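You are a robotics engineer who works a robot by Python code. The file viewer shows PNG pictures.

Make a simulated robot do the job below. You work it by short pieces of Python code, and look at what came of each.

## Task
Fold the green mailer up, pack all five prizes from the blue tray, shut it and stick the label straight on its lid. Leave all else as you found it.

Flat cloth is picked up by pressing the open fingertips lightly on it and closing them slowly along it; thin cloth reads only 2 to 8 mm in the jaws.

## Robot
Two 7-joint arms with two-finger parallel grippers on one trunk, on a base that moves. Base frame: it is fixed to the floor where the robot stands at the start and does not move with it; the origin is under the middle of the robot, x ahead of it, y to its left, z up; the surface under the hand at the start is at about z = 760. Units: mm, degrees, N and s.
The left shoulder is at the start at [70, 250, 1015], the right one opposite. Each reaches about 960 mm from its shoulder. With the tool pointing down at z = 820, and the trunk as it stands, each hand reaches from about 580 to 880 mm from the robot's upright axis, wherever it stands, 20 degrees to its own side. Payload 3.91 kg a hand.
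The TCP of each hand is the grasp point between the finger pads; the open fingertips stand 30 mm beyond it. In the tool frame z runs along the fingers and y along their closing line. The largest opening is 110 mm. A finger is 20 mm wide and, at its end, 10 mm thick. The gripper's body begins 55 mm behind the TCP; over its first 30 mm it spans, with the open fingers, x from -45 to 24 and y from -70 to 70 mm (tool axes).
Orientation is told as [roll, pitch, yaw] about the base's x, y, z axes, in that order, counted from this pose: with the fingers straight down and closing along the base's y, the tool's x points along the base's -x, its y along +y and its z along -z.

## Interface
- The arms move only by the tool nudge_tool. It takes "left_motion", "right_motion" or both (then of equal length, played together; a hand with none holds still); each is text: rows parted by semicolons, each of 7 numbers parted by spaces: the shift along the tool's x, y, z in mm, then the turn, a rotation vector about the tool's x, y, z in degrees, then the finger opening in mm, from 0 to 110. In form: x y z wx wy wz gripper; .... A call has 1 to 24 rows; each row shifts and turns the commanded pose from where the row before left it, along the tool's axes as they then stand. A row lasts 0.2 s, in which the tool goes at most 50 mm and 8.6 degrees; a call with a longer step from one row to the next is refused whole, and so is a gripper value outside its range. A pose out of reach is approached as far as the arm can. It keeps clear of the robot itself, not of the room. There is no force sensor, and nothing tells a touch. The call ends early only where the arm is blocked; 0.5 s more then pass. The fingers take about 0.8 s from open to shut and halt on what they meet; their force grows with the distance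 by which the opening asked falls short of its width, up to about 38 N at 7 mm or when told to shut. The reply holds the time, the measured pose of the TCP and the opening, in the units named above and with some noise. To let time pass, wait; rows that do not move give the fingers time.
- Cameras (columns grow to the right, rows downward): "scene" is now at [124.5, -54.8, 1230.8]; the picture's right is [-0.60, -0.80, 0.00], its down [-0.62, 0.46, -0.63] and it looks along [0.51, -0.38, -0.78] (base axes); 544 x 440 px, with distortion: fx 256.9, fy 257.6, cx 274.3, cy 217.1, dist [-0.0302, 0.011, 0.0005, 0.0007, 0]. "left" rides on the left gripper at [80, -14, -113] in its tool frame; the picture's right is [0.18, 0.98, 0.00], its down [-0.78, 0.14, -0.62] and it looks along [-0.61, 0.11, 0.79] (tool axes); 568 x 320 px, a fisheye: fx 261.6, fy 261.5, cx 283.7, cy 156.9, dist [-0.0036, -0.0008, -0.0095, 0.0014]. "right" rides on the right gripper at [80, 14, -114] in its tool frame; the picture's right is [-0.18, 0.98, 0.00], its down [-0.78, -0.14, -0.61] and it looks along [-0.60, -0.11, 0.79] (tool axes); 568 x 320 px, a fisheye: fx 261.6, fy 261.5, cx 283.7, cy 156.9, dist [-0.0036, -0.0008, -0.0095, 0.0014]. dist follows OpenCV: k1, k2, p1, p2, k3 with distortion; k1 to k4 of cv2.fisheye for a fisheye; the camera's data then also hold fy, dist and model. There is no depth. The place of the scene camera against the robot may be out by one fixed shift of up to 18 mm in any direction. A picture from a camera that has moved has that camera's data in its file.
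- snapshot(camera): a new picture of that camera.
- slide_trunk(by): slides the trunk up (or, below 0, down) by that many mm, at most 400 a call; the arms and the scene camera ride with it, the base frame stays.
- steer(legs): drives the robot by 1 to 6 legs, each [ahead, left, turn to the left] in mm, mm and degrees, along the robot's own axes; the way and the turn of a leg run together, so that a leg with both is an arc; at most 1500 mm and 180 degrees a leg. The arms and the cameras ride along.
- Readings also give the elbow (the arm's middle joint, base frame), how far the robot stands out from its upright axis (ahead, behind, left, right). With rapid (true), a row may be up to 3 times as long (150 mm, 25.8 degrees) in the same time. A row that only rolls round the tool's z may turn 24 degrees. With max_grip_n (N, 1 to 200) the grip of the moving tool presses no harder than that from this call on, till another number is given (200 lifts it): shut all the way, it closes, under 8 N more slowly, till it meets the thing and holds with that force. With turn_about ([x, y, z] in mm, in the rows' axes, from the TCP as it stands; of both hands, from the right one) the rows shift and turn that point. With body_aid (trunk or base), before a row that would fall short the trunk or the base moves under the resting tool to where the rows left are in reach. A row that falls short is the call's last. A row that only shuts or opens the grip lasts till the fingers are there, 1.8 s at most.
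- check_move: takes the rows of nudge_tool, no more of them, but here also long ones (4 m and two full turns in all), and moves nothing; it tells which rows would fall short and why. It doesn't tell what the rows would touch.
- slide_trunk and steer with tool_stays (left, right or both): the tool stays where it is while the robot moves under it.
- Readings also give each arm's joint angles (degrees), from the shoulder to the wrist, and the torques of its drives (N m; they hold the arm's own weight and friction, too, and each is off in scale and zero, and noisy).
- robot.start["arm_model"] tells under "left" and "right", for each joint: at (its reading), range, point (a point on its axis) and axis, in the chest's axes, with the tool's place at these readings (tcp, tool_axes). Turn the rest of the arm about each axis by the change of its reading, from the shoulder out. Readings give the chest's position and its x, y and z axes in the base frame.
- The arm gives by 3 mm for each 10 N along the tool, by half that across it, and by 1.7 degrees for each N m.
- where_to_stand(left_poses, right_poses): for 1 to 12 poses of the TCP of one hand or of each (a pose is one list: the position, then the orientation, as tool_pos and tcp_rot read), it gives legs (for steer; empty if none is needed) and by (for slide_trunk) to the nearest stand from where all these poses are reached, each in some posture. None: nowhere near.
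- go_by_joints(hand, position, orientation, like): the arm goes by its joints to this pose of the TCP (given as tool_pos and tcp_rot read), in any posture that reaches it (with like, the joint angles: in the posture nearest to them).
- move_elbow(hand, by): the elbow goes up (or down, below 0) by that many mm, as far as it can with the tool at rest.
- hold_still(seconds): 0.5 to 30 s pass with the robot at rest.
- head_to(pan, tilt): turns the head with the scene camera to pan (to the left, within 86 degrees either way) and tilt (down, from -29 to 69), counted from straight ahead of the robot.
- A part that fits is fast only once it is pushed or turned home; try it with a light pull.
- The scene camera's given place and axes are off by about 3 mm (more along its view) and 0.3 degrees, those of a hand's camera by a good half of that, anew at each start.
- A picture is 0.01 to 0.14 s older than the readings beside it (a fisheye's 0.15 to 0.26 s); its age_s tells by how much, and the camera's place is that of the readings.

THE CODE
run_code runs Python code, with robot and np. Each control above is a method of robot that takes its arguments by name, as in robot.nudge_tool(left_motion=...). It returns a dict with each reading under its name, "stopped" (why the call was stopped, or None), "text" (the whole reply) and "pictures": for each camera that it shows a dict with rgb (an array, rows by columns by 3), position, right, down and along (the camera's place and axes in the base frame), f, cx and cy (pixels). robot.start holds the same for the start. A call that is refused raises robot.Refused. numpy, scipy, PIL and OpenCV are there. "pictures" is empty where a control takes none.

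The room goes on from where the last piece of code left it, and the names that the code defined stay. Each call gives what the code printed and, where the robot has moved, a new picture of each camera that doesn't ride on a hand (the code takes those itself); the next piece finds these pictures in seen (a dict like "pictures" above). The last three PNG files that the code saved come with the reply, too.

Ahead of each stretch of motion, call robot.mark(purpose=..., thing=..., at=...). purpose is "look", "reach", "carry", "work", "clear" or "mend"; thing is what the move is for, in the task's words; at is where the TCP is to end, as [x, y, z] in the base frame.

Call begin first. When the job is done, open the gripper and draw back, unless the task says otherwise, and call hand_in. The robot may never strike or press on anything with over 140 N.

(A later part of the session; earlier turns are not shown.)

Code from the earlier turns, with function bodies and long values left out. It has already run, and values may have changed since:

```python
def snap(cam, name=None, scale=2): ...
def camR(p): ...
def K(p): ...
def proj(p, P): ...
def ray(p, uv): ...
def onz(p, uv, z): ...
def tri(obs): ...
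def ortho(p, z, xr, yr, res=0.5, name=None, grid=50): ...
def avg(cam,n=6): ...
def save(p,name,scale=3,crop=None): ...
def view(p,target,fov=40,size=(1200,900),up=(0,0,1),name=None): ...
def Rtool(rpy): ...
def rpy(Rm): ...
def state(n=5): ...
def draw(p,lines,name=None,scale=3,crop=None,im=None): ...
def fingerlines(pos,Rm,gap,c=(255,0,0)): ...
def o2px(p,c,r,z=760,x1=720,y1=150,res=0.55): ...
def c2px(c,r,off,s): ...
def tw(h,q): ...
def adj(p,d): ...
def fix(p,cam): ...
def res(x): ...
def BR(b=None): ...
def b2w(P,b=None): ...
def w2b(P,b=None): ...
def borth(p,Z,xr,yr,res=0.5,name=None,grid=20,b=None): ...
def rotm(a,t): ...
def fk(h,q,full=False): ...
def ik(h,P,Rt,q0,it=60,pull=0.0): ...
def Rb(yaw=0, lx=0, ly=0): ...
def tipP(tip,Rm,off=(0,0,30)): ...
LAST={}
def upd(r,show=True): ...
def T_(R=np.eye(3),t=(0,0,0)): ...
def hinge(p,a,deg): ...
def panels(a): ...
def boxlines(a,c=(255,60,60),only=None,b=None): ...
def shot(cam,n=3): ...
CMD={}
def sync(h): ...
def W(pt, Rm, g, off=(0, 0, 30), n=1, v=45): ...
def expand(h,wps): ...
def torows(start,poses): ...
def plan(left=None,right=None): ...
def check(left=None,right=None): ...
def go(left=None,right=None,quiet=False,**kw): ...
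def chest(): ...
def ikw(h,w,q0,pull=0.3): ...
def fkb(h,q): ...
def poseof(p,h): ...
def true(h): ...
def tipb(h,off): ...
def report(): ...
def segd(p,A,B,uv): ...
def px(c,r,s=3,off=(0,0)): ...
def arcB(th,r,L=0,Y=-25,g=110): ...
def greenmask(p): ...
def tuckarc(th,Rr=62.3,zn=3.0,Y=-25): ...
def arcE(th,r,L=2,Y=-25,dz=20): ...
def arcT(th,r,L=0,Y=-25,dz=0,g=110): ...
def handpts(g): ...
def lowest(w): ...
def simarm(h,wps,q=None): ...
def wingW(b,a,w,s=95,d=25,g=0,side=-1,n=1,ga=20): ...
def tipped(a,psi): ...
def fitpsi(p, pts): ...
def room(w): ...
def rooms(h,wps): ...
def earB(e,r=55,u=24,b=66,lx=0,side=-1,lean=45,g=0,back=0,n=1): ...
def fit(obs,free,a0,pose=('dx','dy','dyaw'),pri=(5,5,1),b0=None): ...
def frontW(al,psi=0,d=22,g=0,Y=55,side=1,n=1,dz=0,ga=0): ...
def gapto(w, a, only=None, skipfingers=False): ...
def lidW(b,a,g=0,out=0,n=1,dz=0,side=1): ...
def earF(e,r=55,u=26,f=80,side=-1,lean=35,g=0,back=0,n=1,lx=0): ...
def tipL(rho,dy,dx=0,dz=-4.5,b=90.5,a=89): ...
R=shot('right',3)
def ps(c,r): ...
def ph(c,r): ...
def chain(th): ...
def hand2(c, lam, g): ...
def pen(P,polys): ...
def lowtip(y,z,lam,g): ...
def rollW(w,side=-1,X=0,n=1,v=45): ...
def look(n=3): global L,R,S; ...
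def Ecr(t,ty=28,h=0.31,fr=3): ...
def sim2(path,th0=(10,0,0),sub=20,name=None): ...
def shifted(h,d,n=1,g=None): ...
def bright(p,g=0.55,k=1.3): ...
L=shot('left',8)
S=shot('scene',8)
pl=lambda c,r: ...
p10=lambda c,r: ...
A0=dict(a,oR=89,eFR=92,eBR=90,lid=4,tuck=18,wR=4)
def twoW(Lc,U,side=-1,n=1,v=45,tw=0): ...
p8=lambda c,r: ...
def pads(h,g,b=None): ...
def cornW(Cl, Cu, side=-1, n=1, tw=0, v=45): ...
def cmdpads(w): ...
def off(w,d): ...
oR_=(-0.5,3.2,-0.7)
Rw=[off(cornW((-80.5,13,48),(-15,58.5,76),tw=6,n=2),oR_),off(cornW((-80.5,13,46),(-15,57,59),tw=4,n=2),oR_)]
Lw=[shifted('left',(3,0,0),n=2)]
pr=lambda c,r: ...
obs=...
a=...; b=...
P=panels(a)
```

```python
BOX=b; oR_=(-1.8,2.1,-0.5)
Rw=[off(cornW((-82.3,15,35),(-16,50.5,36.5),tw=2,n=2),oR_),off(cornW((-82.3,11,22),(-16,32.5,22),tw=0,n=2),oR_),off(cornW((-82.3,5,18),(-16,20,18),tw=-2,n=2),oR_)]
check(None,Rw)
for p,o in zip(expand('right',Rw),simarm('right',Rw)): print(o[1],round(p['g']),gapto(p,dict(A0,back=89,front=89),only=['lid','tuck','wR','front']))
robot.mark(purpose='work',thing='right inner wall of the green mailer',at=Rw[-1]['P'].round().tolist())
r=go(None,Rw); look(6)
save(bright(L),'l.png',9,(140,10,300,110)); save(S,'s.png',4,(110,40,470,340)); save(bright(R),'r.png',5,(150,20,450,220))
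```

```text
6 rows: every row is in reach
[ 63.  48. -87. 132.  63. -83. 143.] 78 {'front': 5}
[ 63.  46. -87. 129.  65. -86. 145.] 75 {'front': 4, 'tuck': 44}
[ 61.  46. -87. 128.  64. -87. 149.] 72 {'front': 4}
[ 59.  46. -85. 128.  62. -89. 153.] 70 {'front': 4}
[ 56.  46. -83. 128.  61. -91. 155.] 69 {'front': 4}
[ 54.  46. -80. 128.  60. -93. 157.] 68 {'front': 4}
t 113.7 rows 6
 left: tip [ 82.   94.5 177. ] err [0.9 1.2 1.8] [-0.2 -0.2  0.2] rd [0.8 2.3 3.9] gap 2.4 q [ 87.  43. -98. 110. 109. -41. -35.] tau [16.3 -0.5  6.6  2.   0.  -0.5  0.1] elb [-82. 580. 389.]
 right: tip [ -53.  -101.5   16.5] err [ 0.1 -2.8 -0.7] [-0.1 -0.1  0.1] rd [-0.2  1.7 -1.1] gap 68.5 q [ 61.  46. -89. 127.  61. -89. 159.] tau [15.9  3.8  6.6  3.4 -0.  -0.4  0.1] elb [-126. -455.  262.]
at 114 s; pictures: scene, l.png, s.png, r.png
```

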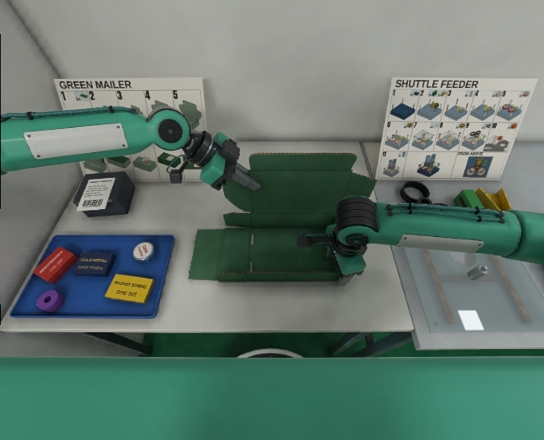

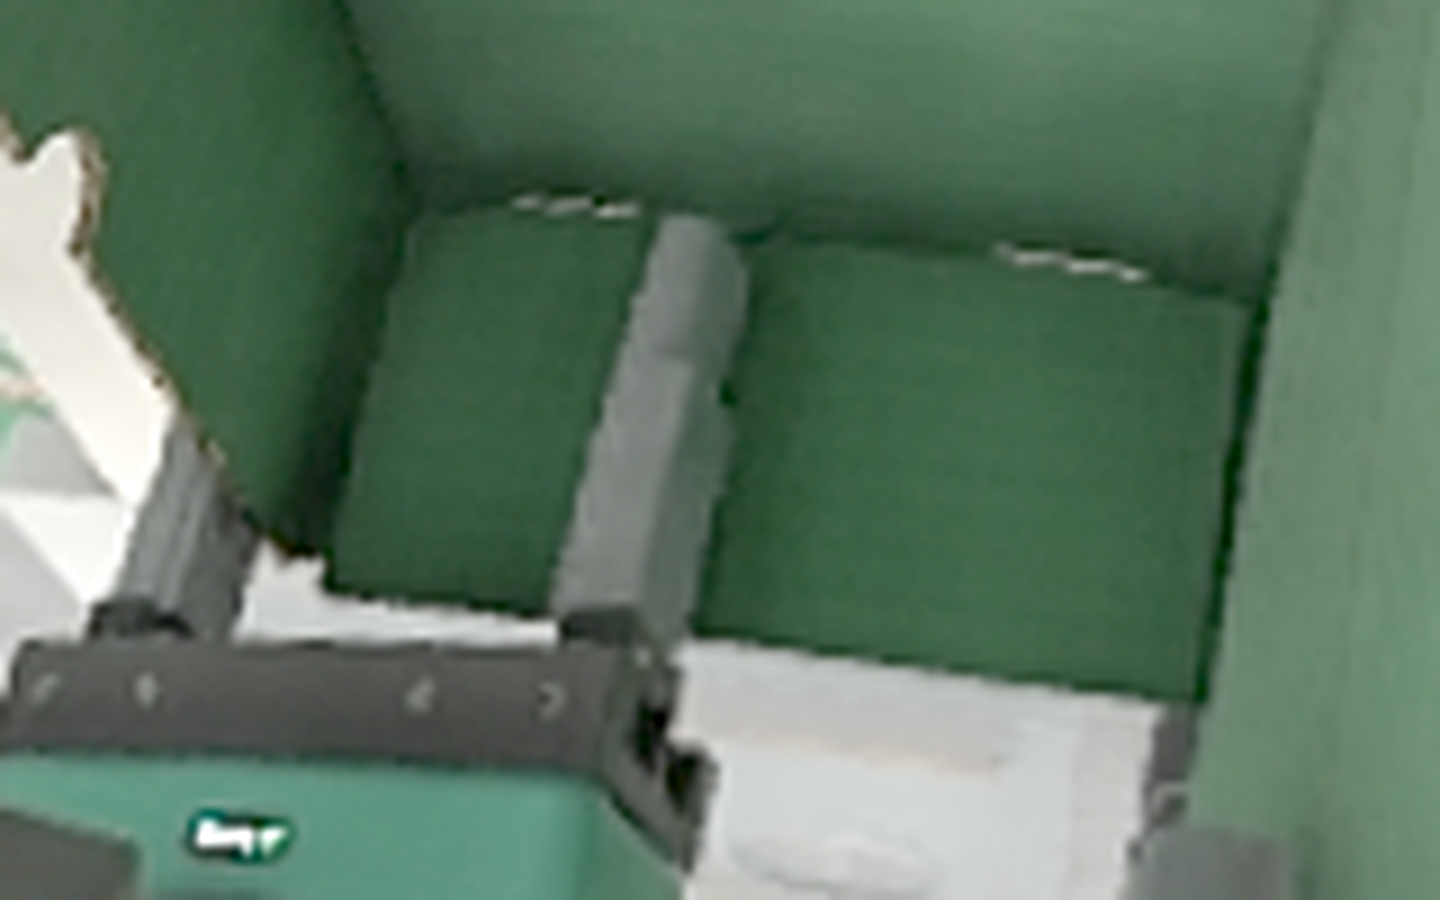

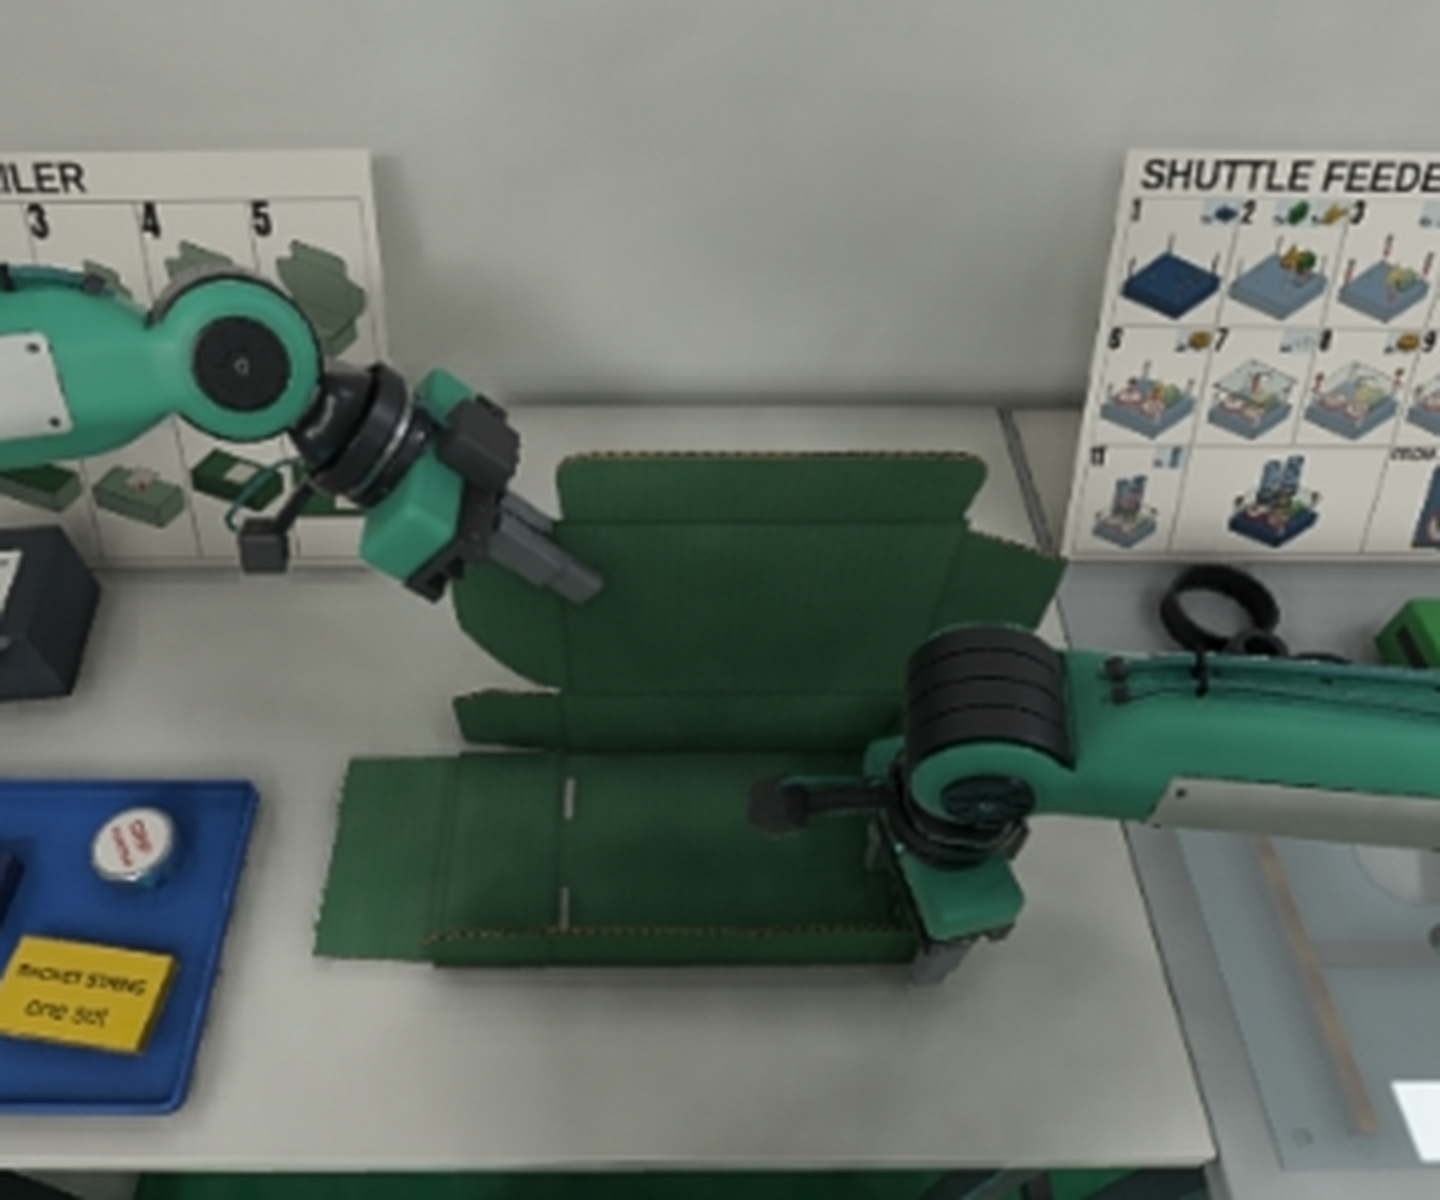

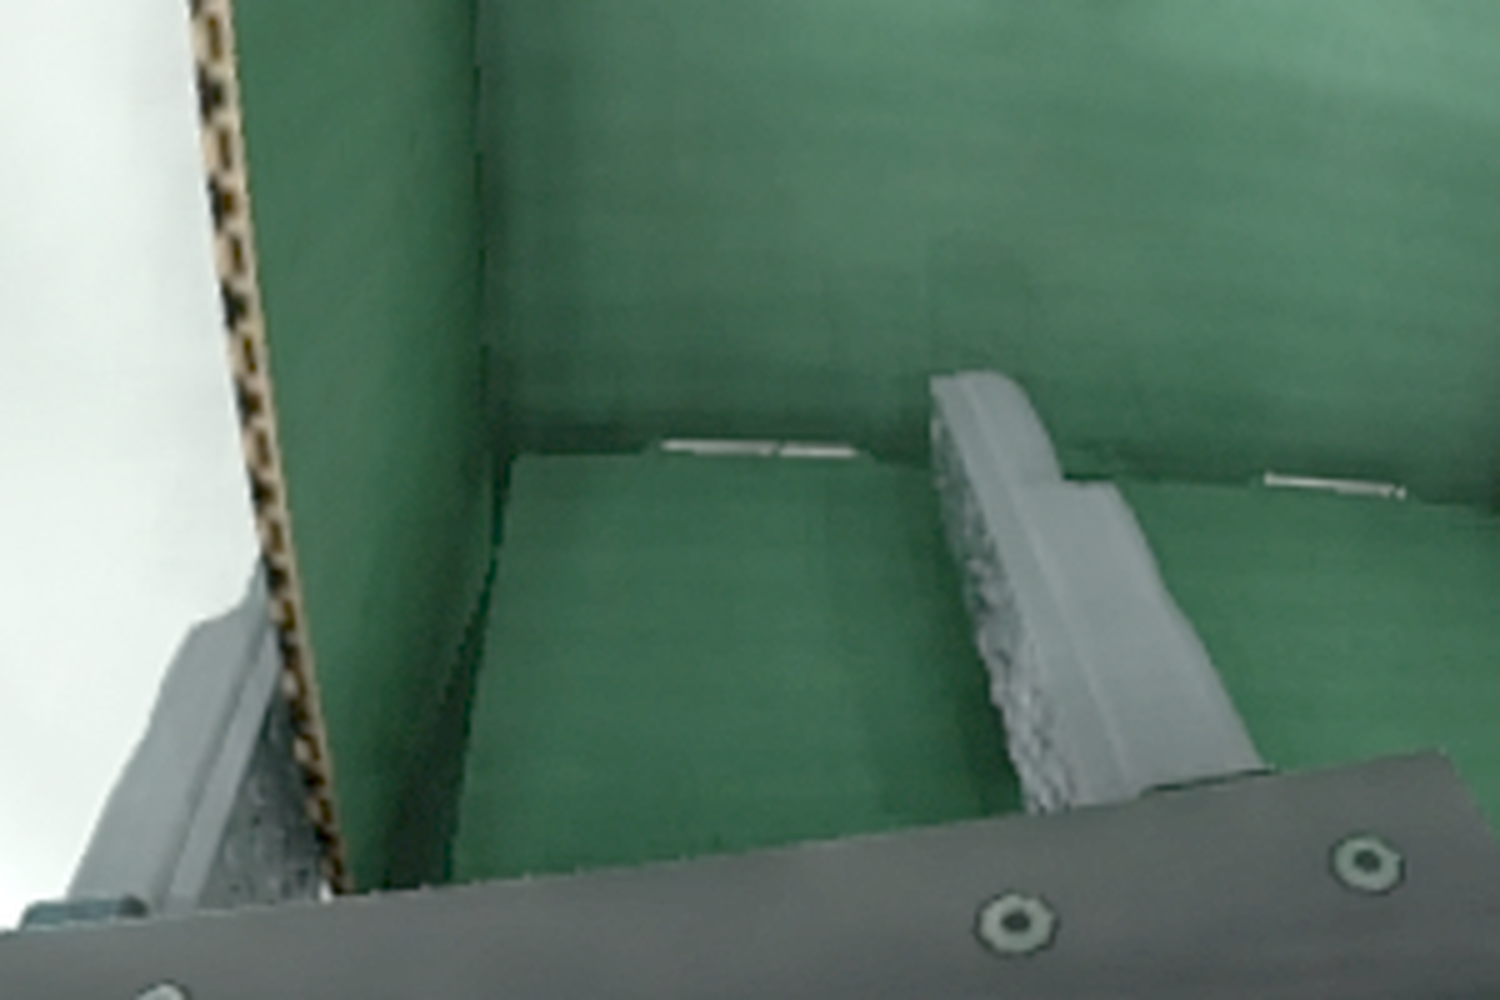

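```python
print(pads('right',68.5))
Rw=[off(cornW((-82.3,-1,17),(-16,9,17),tw=-4,n=3),oR_),off(cornW((-82.3,-3,12),(-16,5.5,12),tw=-4,n=3),oR_)]
check(None,Rw)
robot.mark(purpose='work',thing='right inner wall of the green mailer',at=Rw[-1]['P'].round().tolist())
r=go(None,Rw); print(r['text'][:600]); look(6)
save(bright(L),'l.png',9,(140,10,300,110)); save(S,'s.png',4,(110,40,470,340)); save(bright(R),'r.png',5,(150,20,500,220))
```

```text
[array([ -84.2, -118.8,   16.8]), array([-88.6, -99.3,  16. ]), array([ -17.4, -103.6,   16.9]), array([-21.8, -84.1,  16.1])]
6 rows: every row is in reach
t 115.4 rows 6
 left: tip [ 80.3  93.4 177.5] err [-0.8  0.1  2.2] [-0.2 -0.2  0.3] rd [0.9 2.2 3.9] gap 2.4 q [ 87.  43. -98. 110. 109. -41. -35.] tau [17.5 -0.   6.8  2.5 -0.  -0.6  0.2] elb [-82. 581. 389.]
 right: tip [ -53.5 -110.3   11. ] err [-1.2 -0.5  0.2] [0.  0.1 0.2] rd [ 0.6  1.5 -0.4] gap 67.5 q [ 61.  46. -90. 127.  60. -89. 164.] tau [14.6  4.   6.5  3.2  0.  -0.5  0.2] elb [-127. -454.  266.]
t: 115.4
left_tool_pos: [514.8, -258.7, 962.8]
left_tcp_rot: [-1.1, -45.2, -93.1]
left_finger_gap: 2.4
left_joint angles: [87.0, 43.4, -97.9, 110.4, 109.0, -41.2, -34.7]
left_joint torques: [17.53, -0.05, 6.77, 2.48, -0.02, -0.64, 0.16]
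left_elbow: [387.7, 216.7, 1151.1]
right_tool_pos: [363.9, -470.5, 802.8]
right_tcp_rot: [-0.1, -3.8, -86.9]
right_finger_gap: 67.5
right_joint angles: [60.7, 46.3, -89.5, 126.8, 60.2, -89.3, 164.2]
right_joint torques: [14.64, 4.03, 6.46, 3.16, 0.04, -0.54, 0.15]
right_elbow: [262.4, -811.7, 1028.9]
right joints allow a turn about the tool's z of: [10.0, -350.
at 115 s; pictures: scene, l.png, s.png, r.png
```

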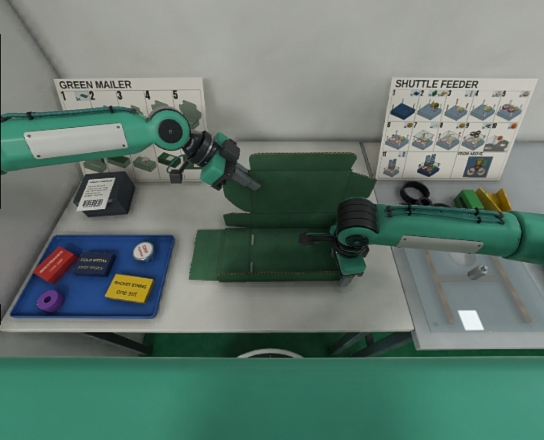

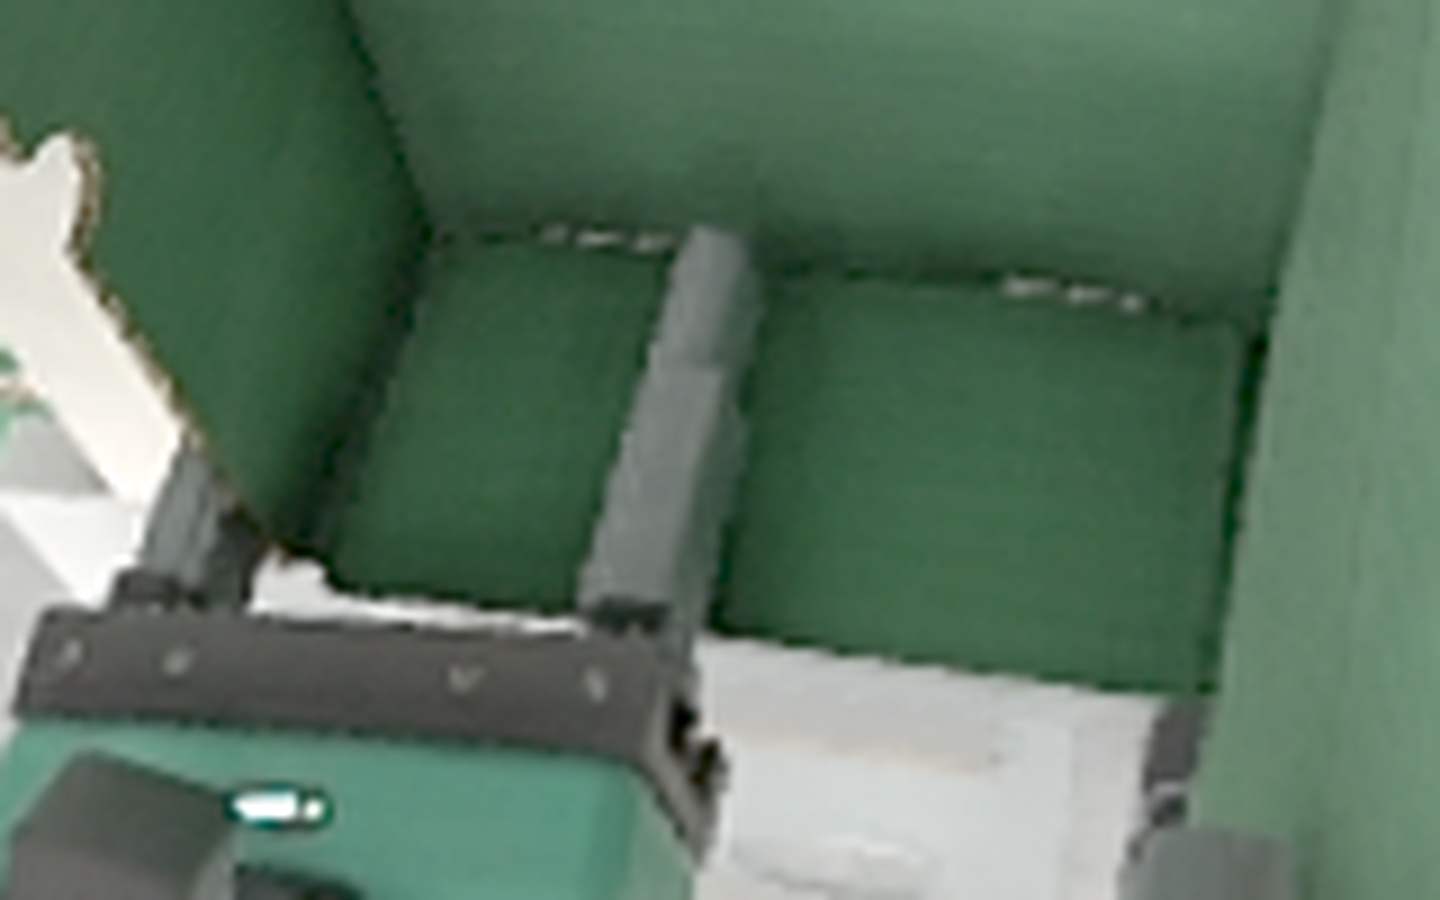

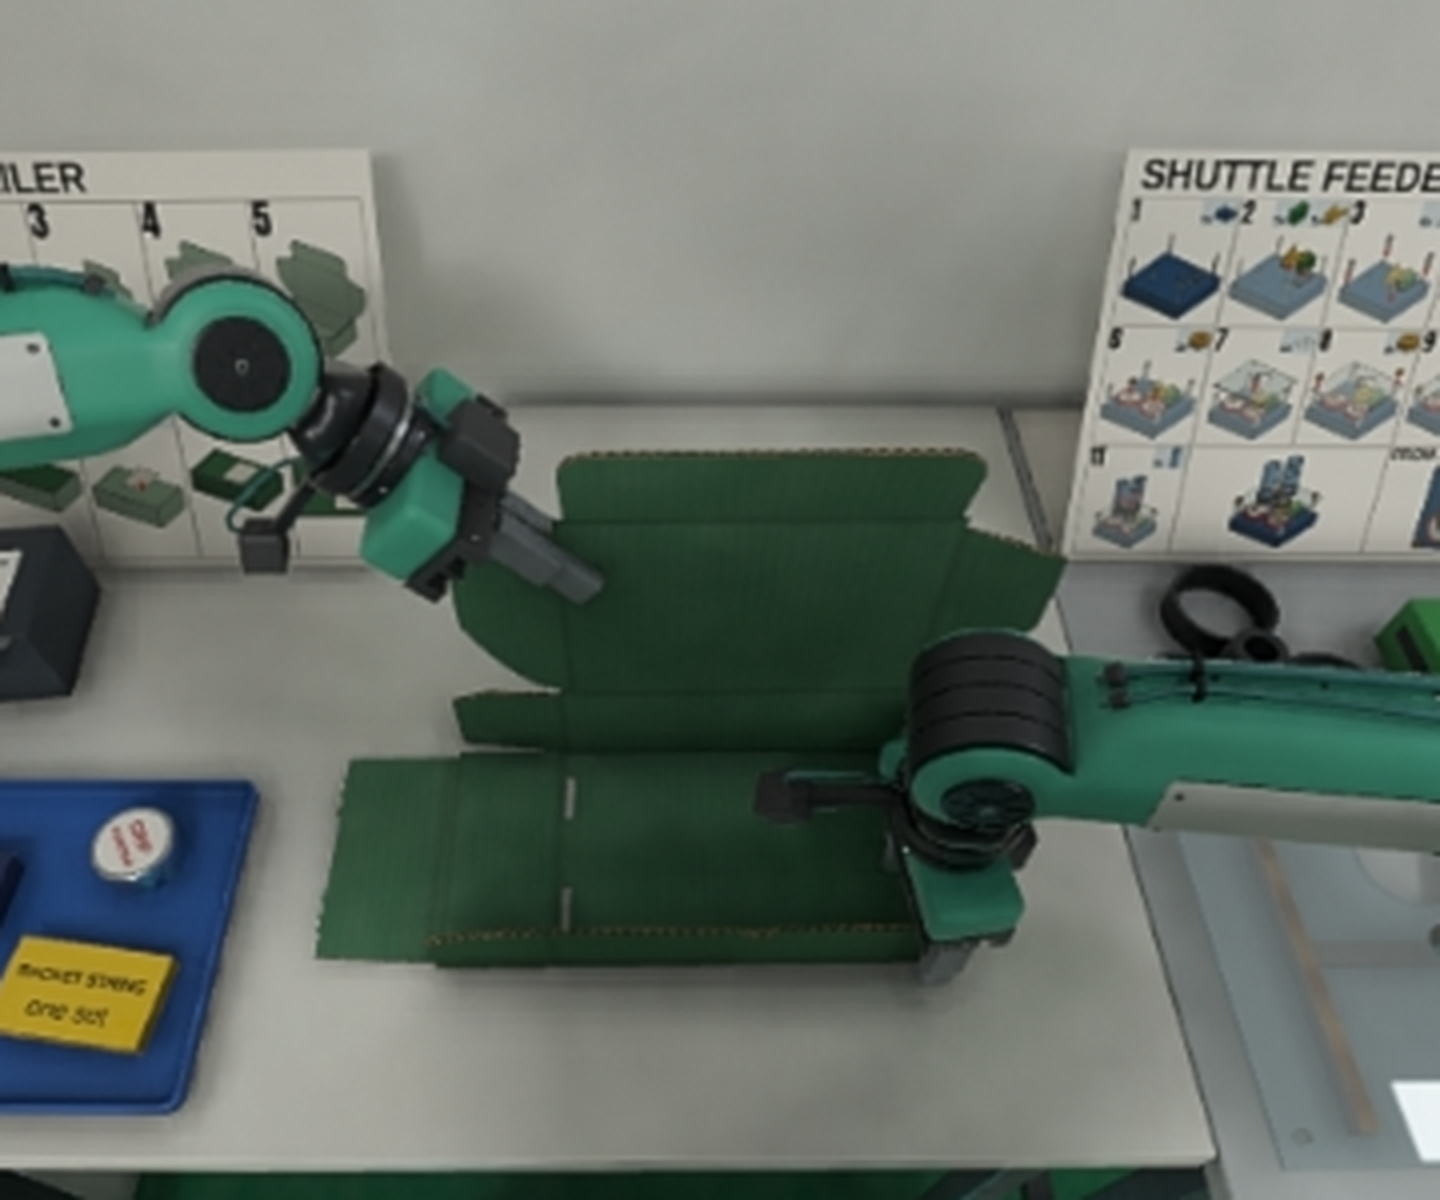

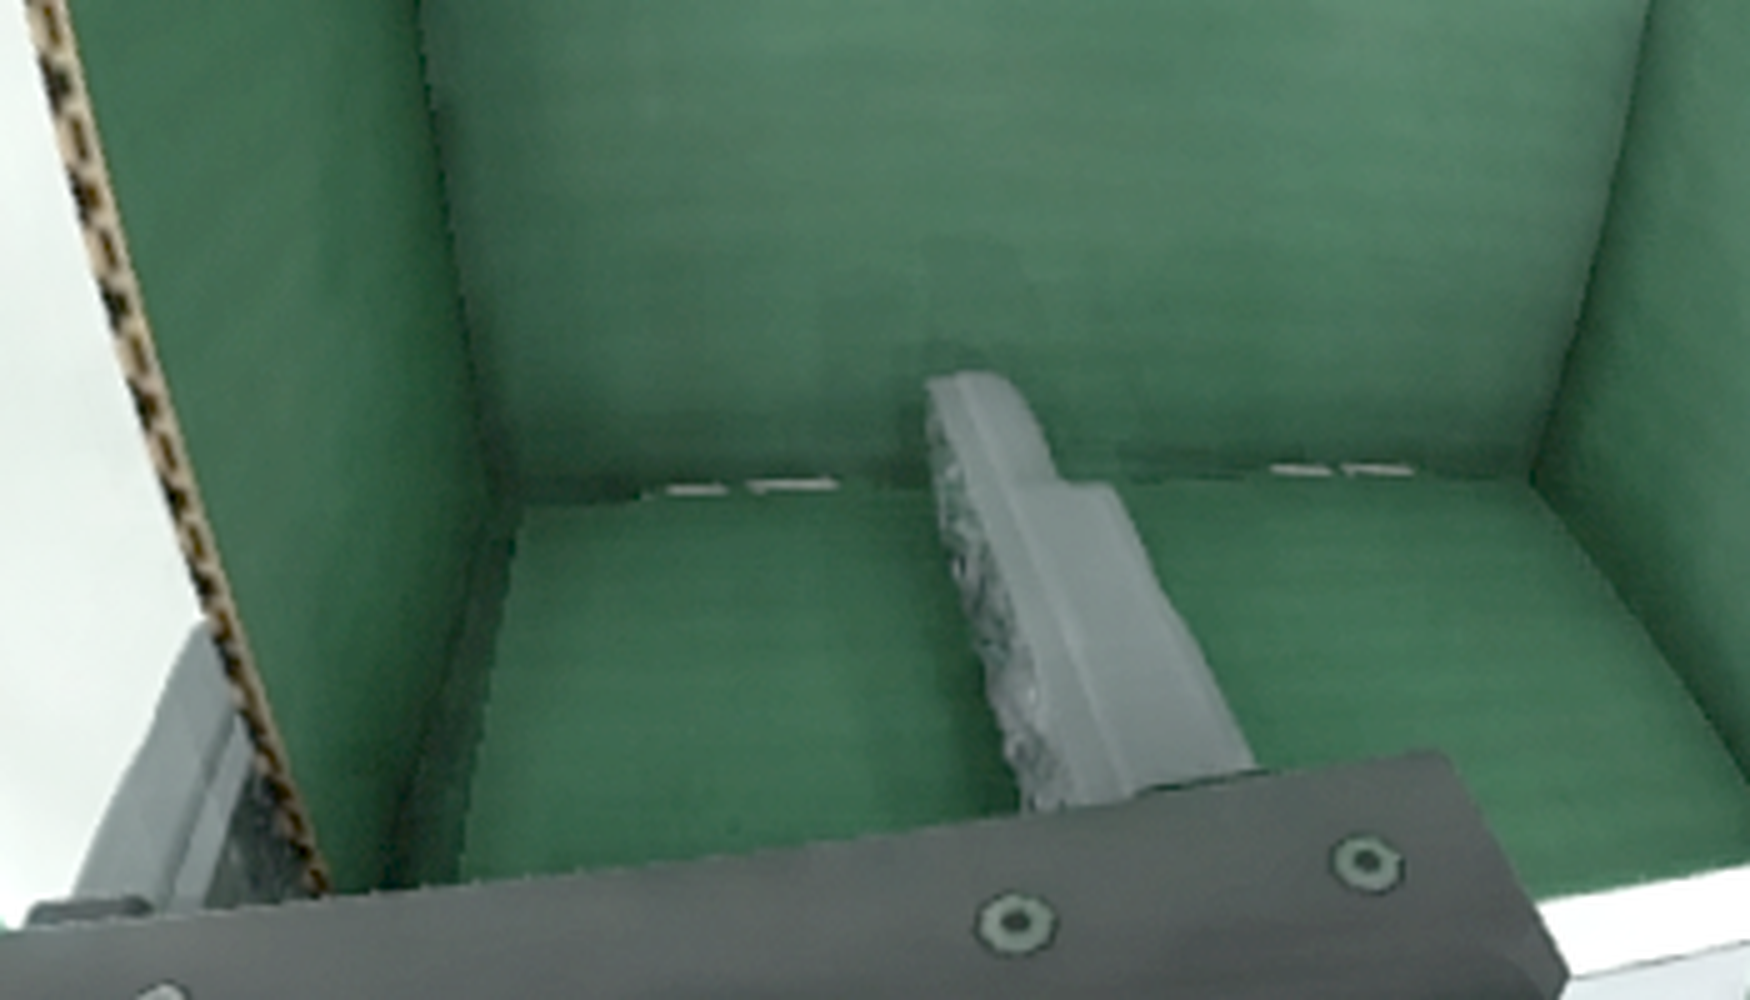

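```python
print(r['text'][560:]); print([k for k in r])
print(pads('right',67.5))
R=shot('right',8)
for c,r_ in((666,491),(838,484),(1270,468),(1412,470),(522,507),(497,492),(1535,478)):
    print([w2b(onz(R,pr(c,r_),762.5+z)[0]).round(1) for z in(0,2,4)])
save(bright(R),'r.png',12,(235,90,345,140))
for c,r_ in((571,778),(569,819),(567,888)): print(w2b(onz(S,ps(c,r_),762.5)[0]).round(1))
```

```text
turn about the tool's z of: [10.0, -350.0]
trunk travel left (down, up): [-602.0, 338.0]
robot x, y, heading: [-25.9, -268.3, -4.4]
stands out: [595.0, 290.0, 584.0, 594.0]
chest position: [-18.2, -266.5, 1172.9]
chest axes: [[0.9973, -0.0727, -0.0031], [0.0727, 0.9974, -0.0001], [0.0031, -0.0001, 1.0]]
head pan, tilt: [0.0, 55.0]
['stopped', 'text', 't', 'left_tool_pos', 'left_tcp_rot', 'left_finger_gap', 'left_joint angles', 'left_joint torques', 'left_elbow', 'right_tool_pos', 'right_tcp_rot', 'right_finger_gap', 'right_joint angles', 'right_joint torques', 'right_elbow', "right joints allow a turn about the tool's z of", 'trunk travel left (down, up)', 'robot x, y, heading', 'stands out', 'chest position', 'chest axes', 'head pan, tilt', 'pictures']
[array([ -85.6, -124.6,   11.8]), array([ -88.2, -104.8,   10.4]), array([ -18.7, -115.7,   11.6]), array([-21.3, -96. ,  10.2])]
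[array([ -52.3, -118.7,   -0. ]), array([ -52.2, -117.4,    2. ]), array([ -52.2, -116.1,    4. ])]
[array([ -29.1, -118.6,   -0. ]), array([ -29.4, -117.3,    2. ]), array([ -29.6, -116. ,    4. ])]
[array([  33.6, -116.7,   -0. ]), array([  32.5, -115.4,    2. ]), array([  31.4, -114.1,    4. ])]
[array([  58. , -116.6,   -0. ]), array([  56.6, -115.3,    2. ]), array([  55.1, -114. ,    4. ])]
[array([ -71.9, -120.3,   -0. ]), array([ -71.6, -118.9,    2. ]), array([ -71.3, -117.6,    4. ])]
[array([ -75. , -117.6,   -0. ]), array([ -74.7, -116.3,    2. ]), array([ -74.3, -115. ,    4. ])]
[array([  82.3, -117.4,   -0. ]), array([  80.6, -116.1,    2. ]), array([  78.8, -114.8,    4. ])]
[ 58.1 115.6  -0. ]
[ 25.4 115.4  -0. ]
[-26.  114.1  -0. ]
at 115 s; pictures: r.png
```

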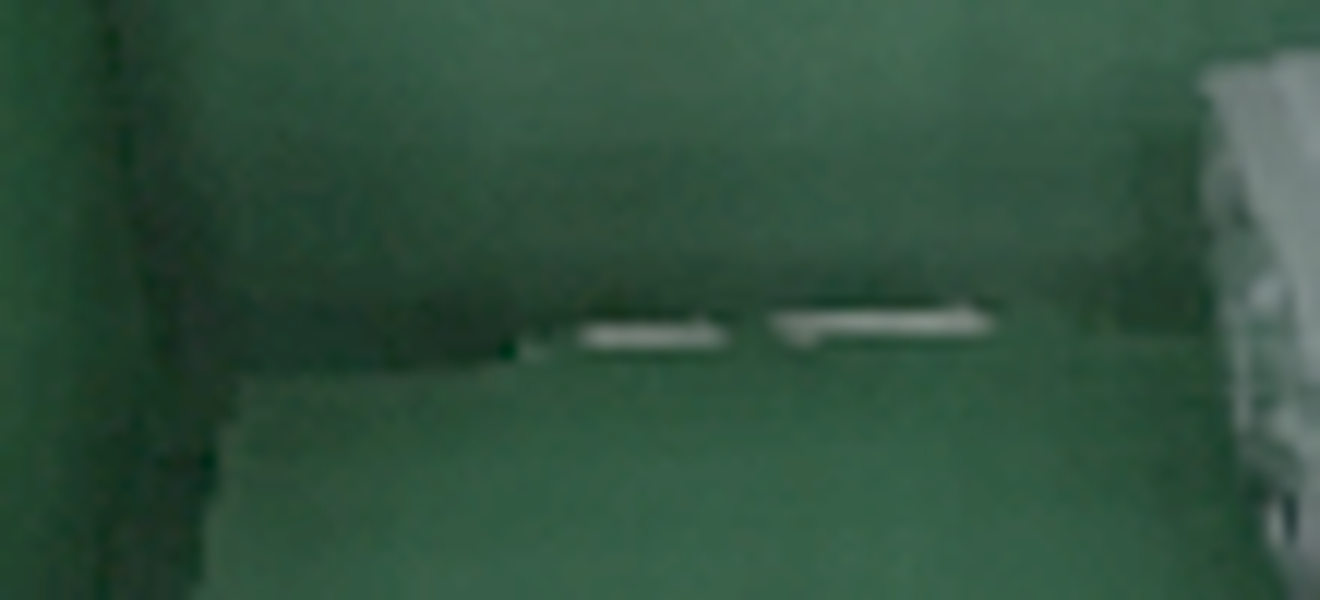

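```python
Rw=[off(cornW((-78.3,-5.5,13),(-16,2.5,13),tw=-4,n=2),oR_),off(cornW((-78.3,-6,5.5),(-16,2,5.5),tw=-4,n=3),oR_)]
print(cmdpads(CMD['right'])); print(cmdpads(Rw[-1]))
robot.mark(purpose='work',thing='right inner wall of the green mailer',at=Rw[-1]['P'].round().tolist())
r=go(None,Rw); look(6); print(pads('right',LAST['right_finger_gap']))
save(bright(L),'l.png',9,(140,10,300,110)); save(bright(R),'s.png',12,(235,90,345,140)); save(bright(R),'r.png',5,(150,20,500,220))
```

```text
[array([ -84.1, -123.9,   11.5]), array([ -86.6, -104.1,   10.1]), array([ -17.8, -115.4,   11.5]), array([-20.3, -95.6,  10.1])]
[array([ -80.1, -126.9,    5. ]), array([ -82.6, -107.1,    3.6]), array([ -17.8, -118.9,    5. ]), array([-20.3, -99.1,   3.6])]
t 116.7 rows 5
 left: tip [ 80.3  93.9 177.1] err [-1.   0.6  1.9] [-0.1 -0.2  0.7] rd [1.5 0.9 2.8] gap 2.6 q [ 87.  43. -98. 110. 109. -41. -34.] tau [16.6 -0.4  7.   2.2 -0.1 -0.8 -0.1] elb [-82. 579. 388.]
 right: tip [ -49.8 -114.3    5.3] err [ 0.4 -1.3  1. ] [-0.  0. -0.] rd [0.8 1.8 1.4] gap 62.5 q [ 60.  47. -90. 126.  60. -89. 164.] tau [14.4  5.   6.2  3.1 -0.1 -0.7  0.1] elb [-127. -458.  262.]
[array([ -79.6, -128.2,    6. ]), array([ -82.1, -108.4,    4.6]), array([ -17.6, -120.3,    6. ]), array([ -20.1, -100.5,    4.6])]
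at 117 s; pictures: scene, l.png, s.png, r.png
```

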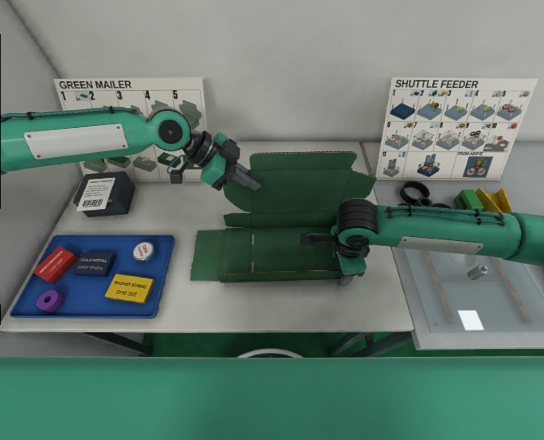

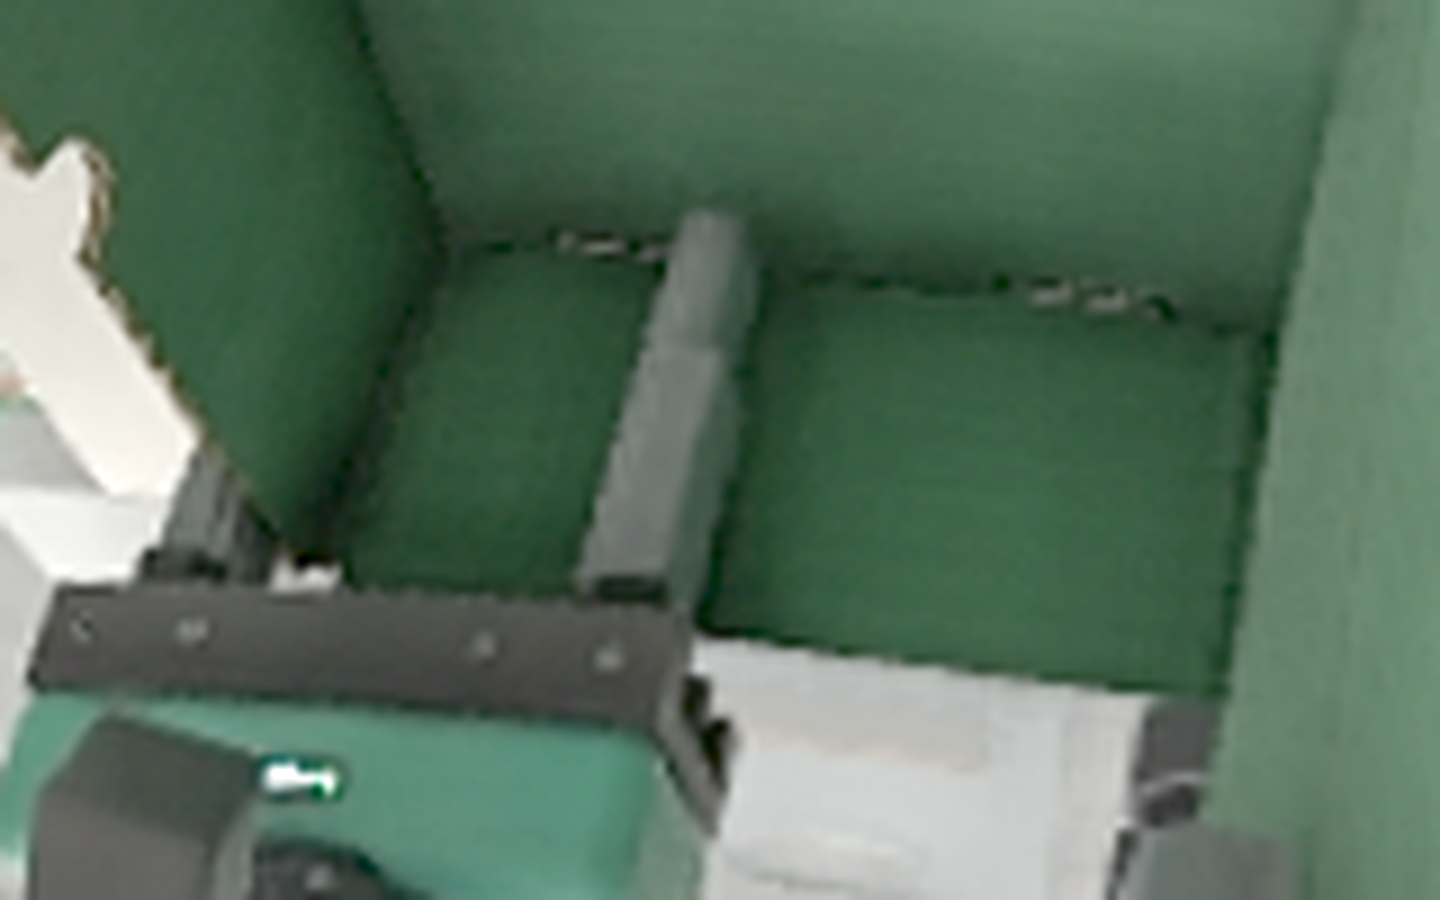

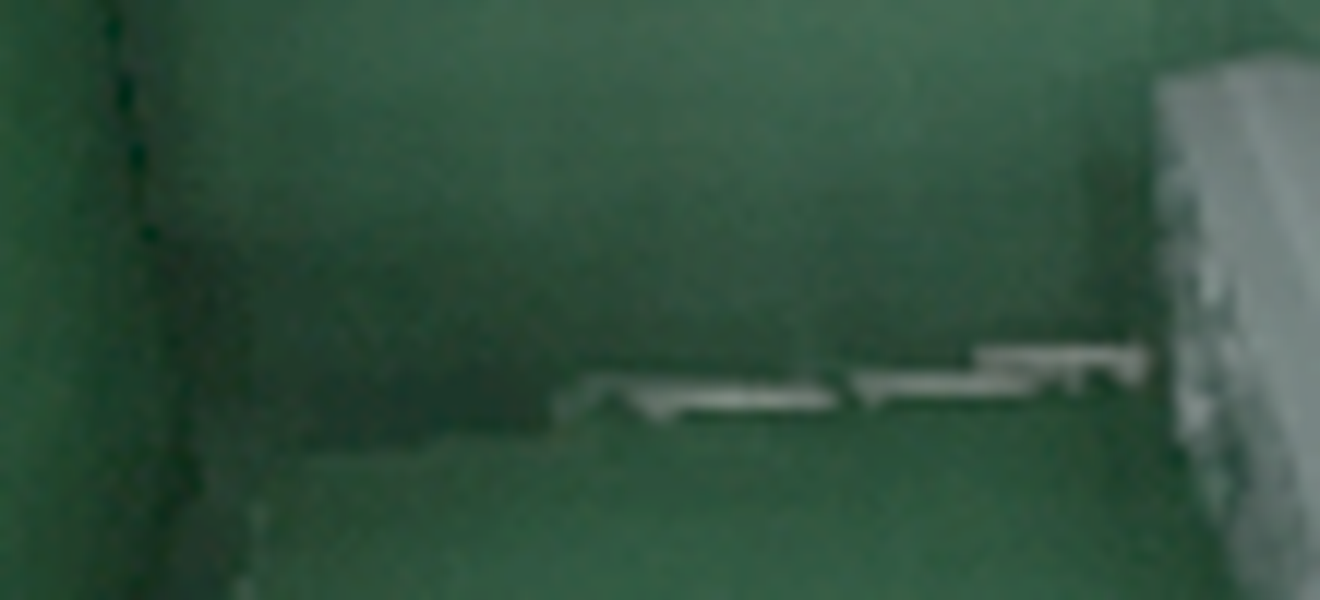

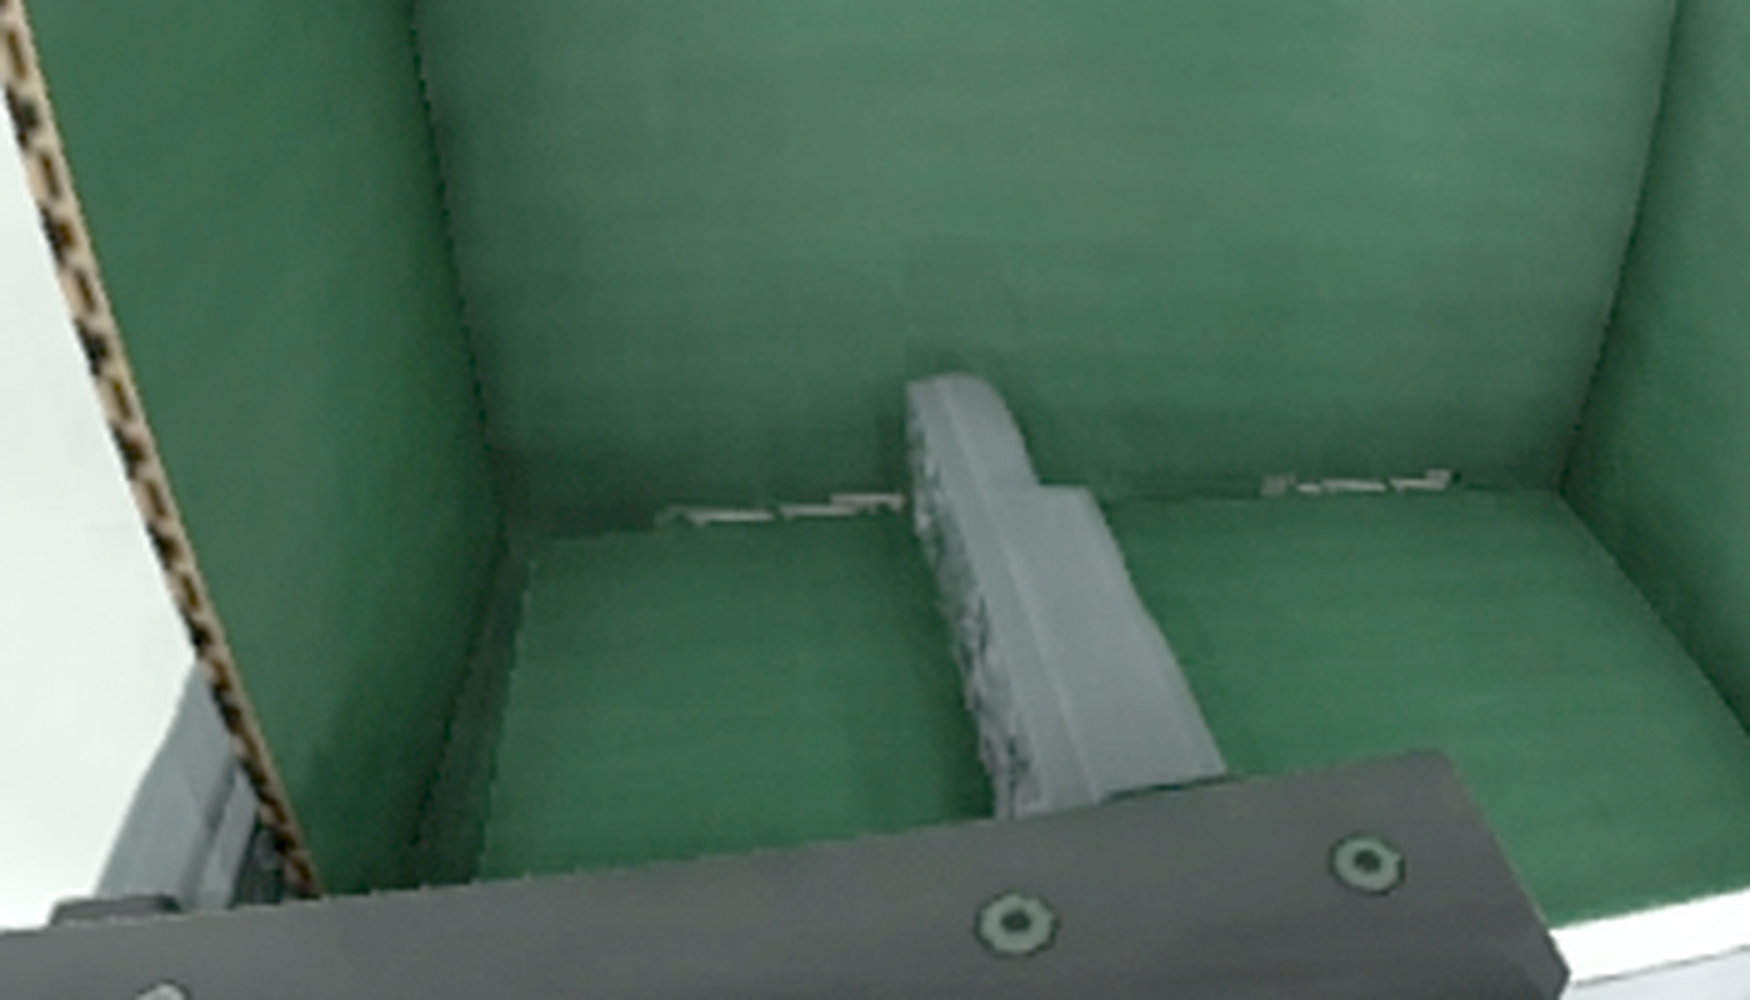

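```python
save(S,'s.png',4,(110,40,470,340))
pr2=lambda c,r: px(c,r,5,(150,20))
obs=[(R,'front',(1,2),pr(12,20)),(R,'front',(1,2),pr(165,540)),(R,'front',(1,2),pr(300,870)),(R,'base',(0,3),pr(418,30)),(R,'base',(0,3),pr(480,400)),(R,'base',(1,2),pr(1672,20)),(R,'base',(1,2),pr(1575,440)),
(R,'slot',5,pr(903,500)),(R,'slot',4,pr(668,517)),(R,'slot',6,pr(1265,488)),(R,'slot',7,pr(1452,478))]
a,b=fit(obs,['front'],dict(front=87),pose=('dx','dy','dyaw'),pri=(10,5,3))
print(pads('right',62.5,b))
def onplane(p,uv,ax,v,b):
    o=w2b(p['position'],b); d=ray(p,uv)[0]@BR(b); return o+d*(v-o[ax])/d[ax]
for uv in((533,541),(640,531),(1120,500),(1560,490),(730,517),(1340,486)):
    print([onplane(R,pr(*uv),1,y,b).round(1) for y in(-114.5,-116,-117.5)])
for uv in((700,632),(1220,693)):
    print('top',onplane(L,pl(*uv),1,-117,b).round(1))
for uv in((590,245),(1080,298),(900,285),(283,545)):
    print('low',onplane(L,pl(*uv),1,-116,b).round(1))
```

```text
{'front': 83.2, 'dx': 5.2, 'dy': -4.3, 'dyaw': 1.6} res [ 0.8 -0.9 -0.1  0.8  0.4 -1.9 -0.7  0.1  0.2 -1.6 -0.3  0.6 -0.3  1.   0.9]
[array([ -88.2, -121.4,    6. ]), array([ -90.2, -101.6,    4.6]), array([ -26. , -115.3,    6. ]), array([-28. , -95.4,   4.6])]
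[array([ -73.9, -114.5,    7.2]), array([ -74.3, -116. ,    5.1]), array([ -74.6, -117.5,    3. ])]
[array([ -60.3, -114.5,    6.8]), array([ -60.5, -116. ,    4.6]), array([ -60.6, -117.5,    2.5])]
[array([   1.9, -114.5,    5.7]), array([   2.7, -116. ,    3.6]), array([   3.5, -117.5,    1.4])]
[array([  73.3, -114.5,    5.8]), array([  75.3, -116. ,    3.6]), array([  77.3, -117.5,    1.5])]
[array([ -48.9, -114.5,    5. ]), array([ -48.9, -116. ,    2.9]), array([ -48.9, -117.5,    0.7])]
[array([  35.2, -114.5,    4. ]), array([  36.5, -116. ,    1.9]), array([  37.9, -117.5,   -0.3])]
top [ -13.6 -117.    74.4]
top [  74.9 -117.    71.5]
low [ -51.6 -116.     0.8]
low [  38.6 -116.    -0.5]
low [   6.5 -116.     2.1]
low [ -92.  -116.    67.1]
at 117 s; pictures: s.png
```

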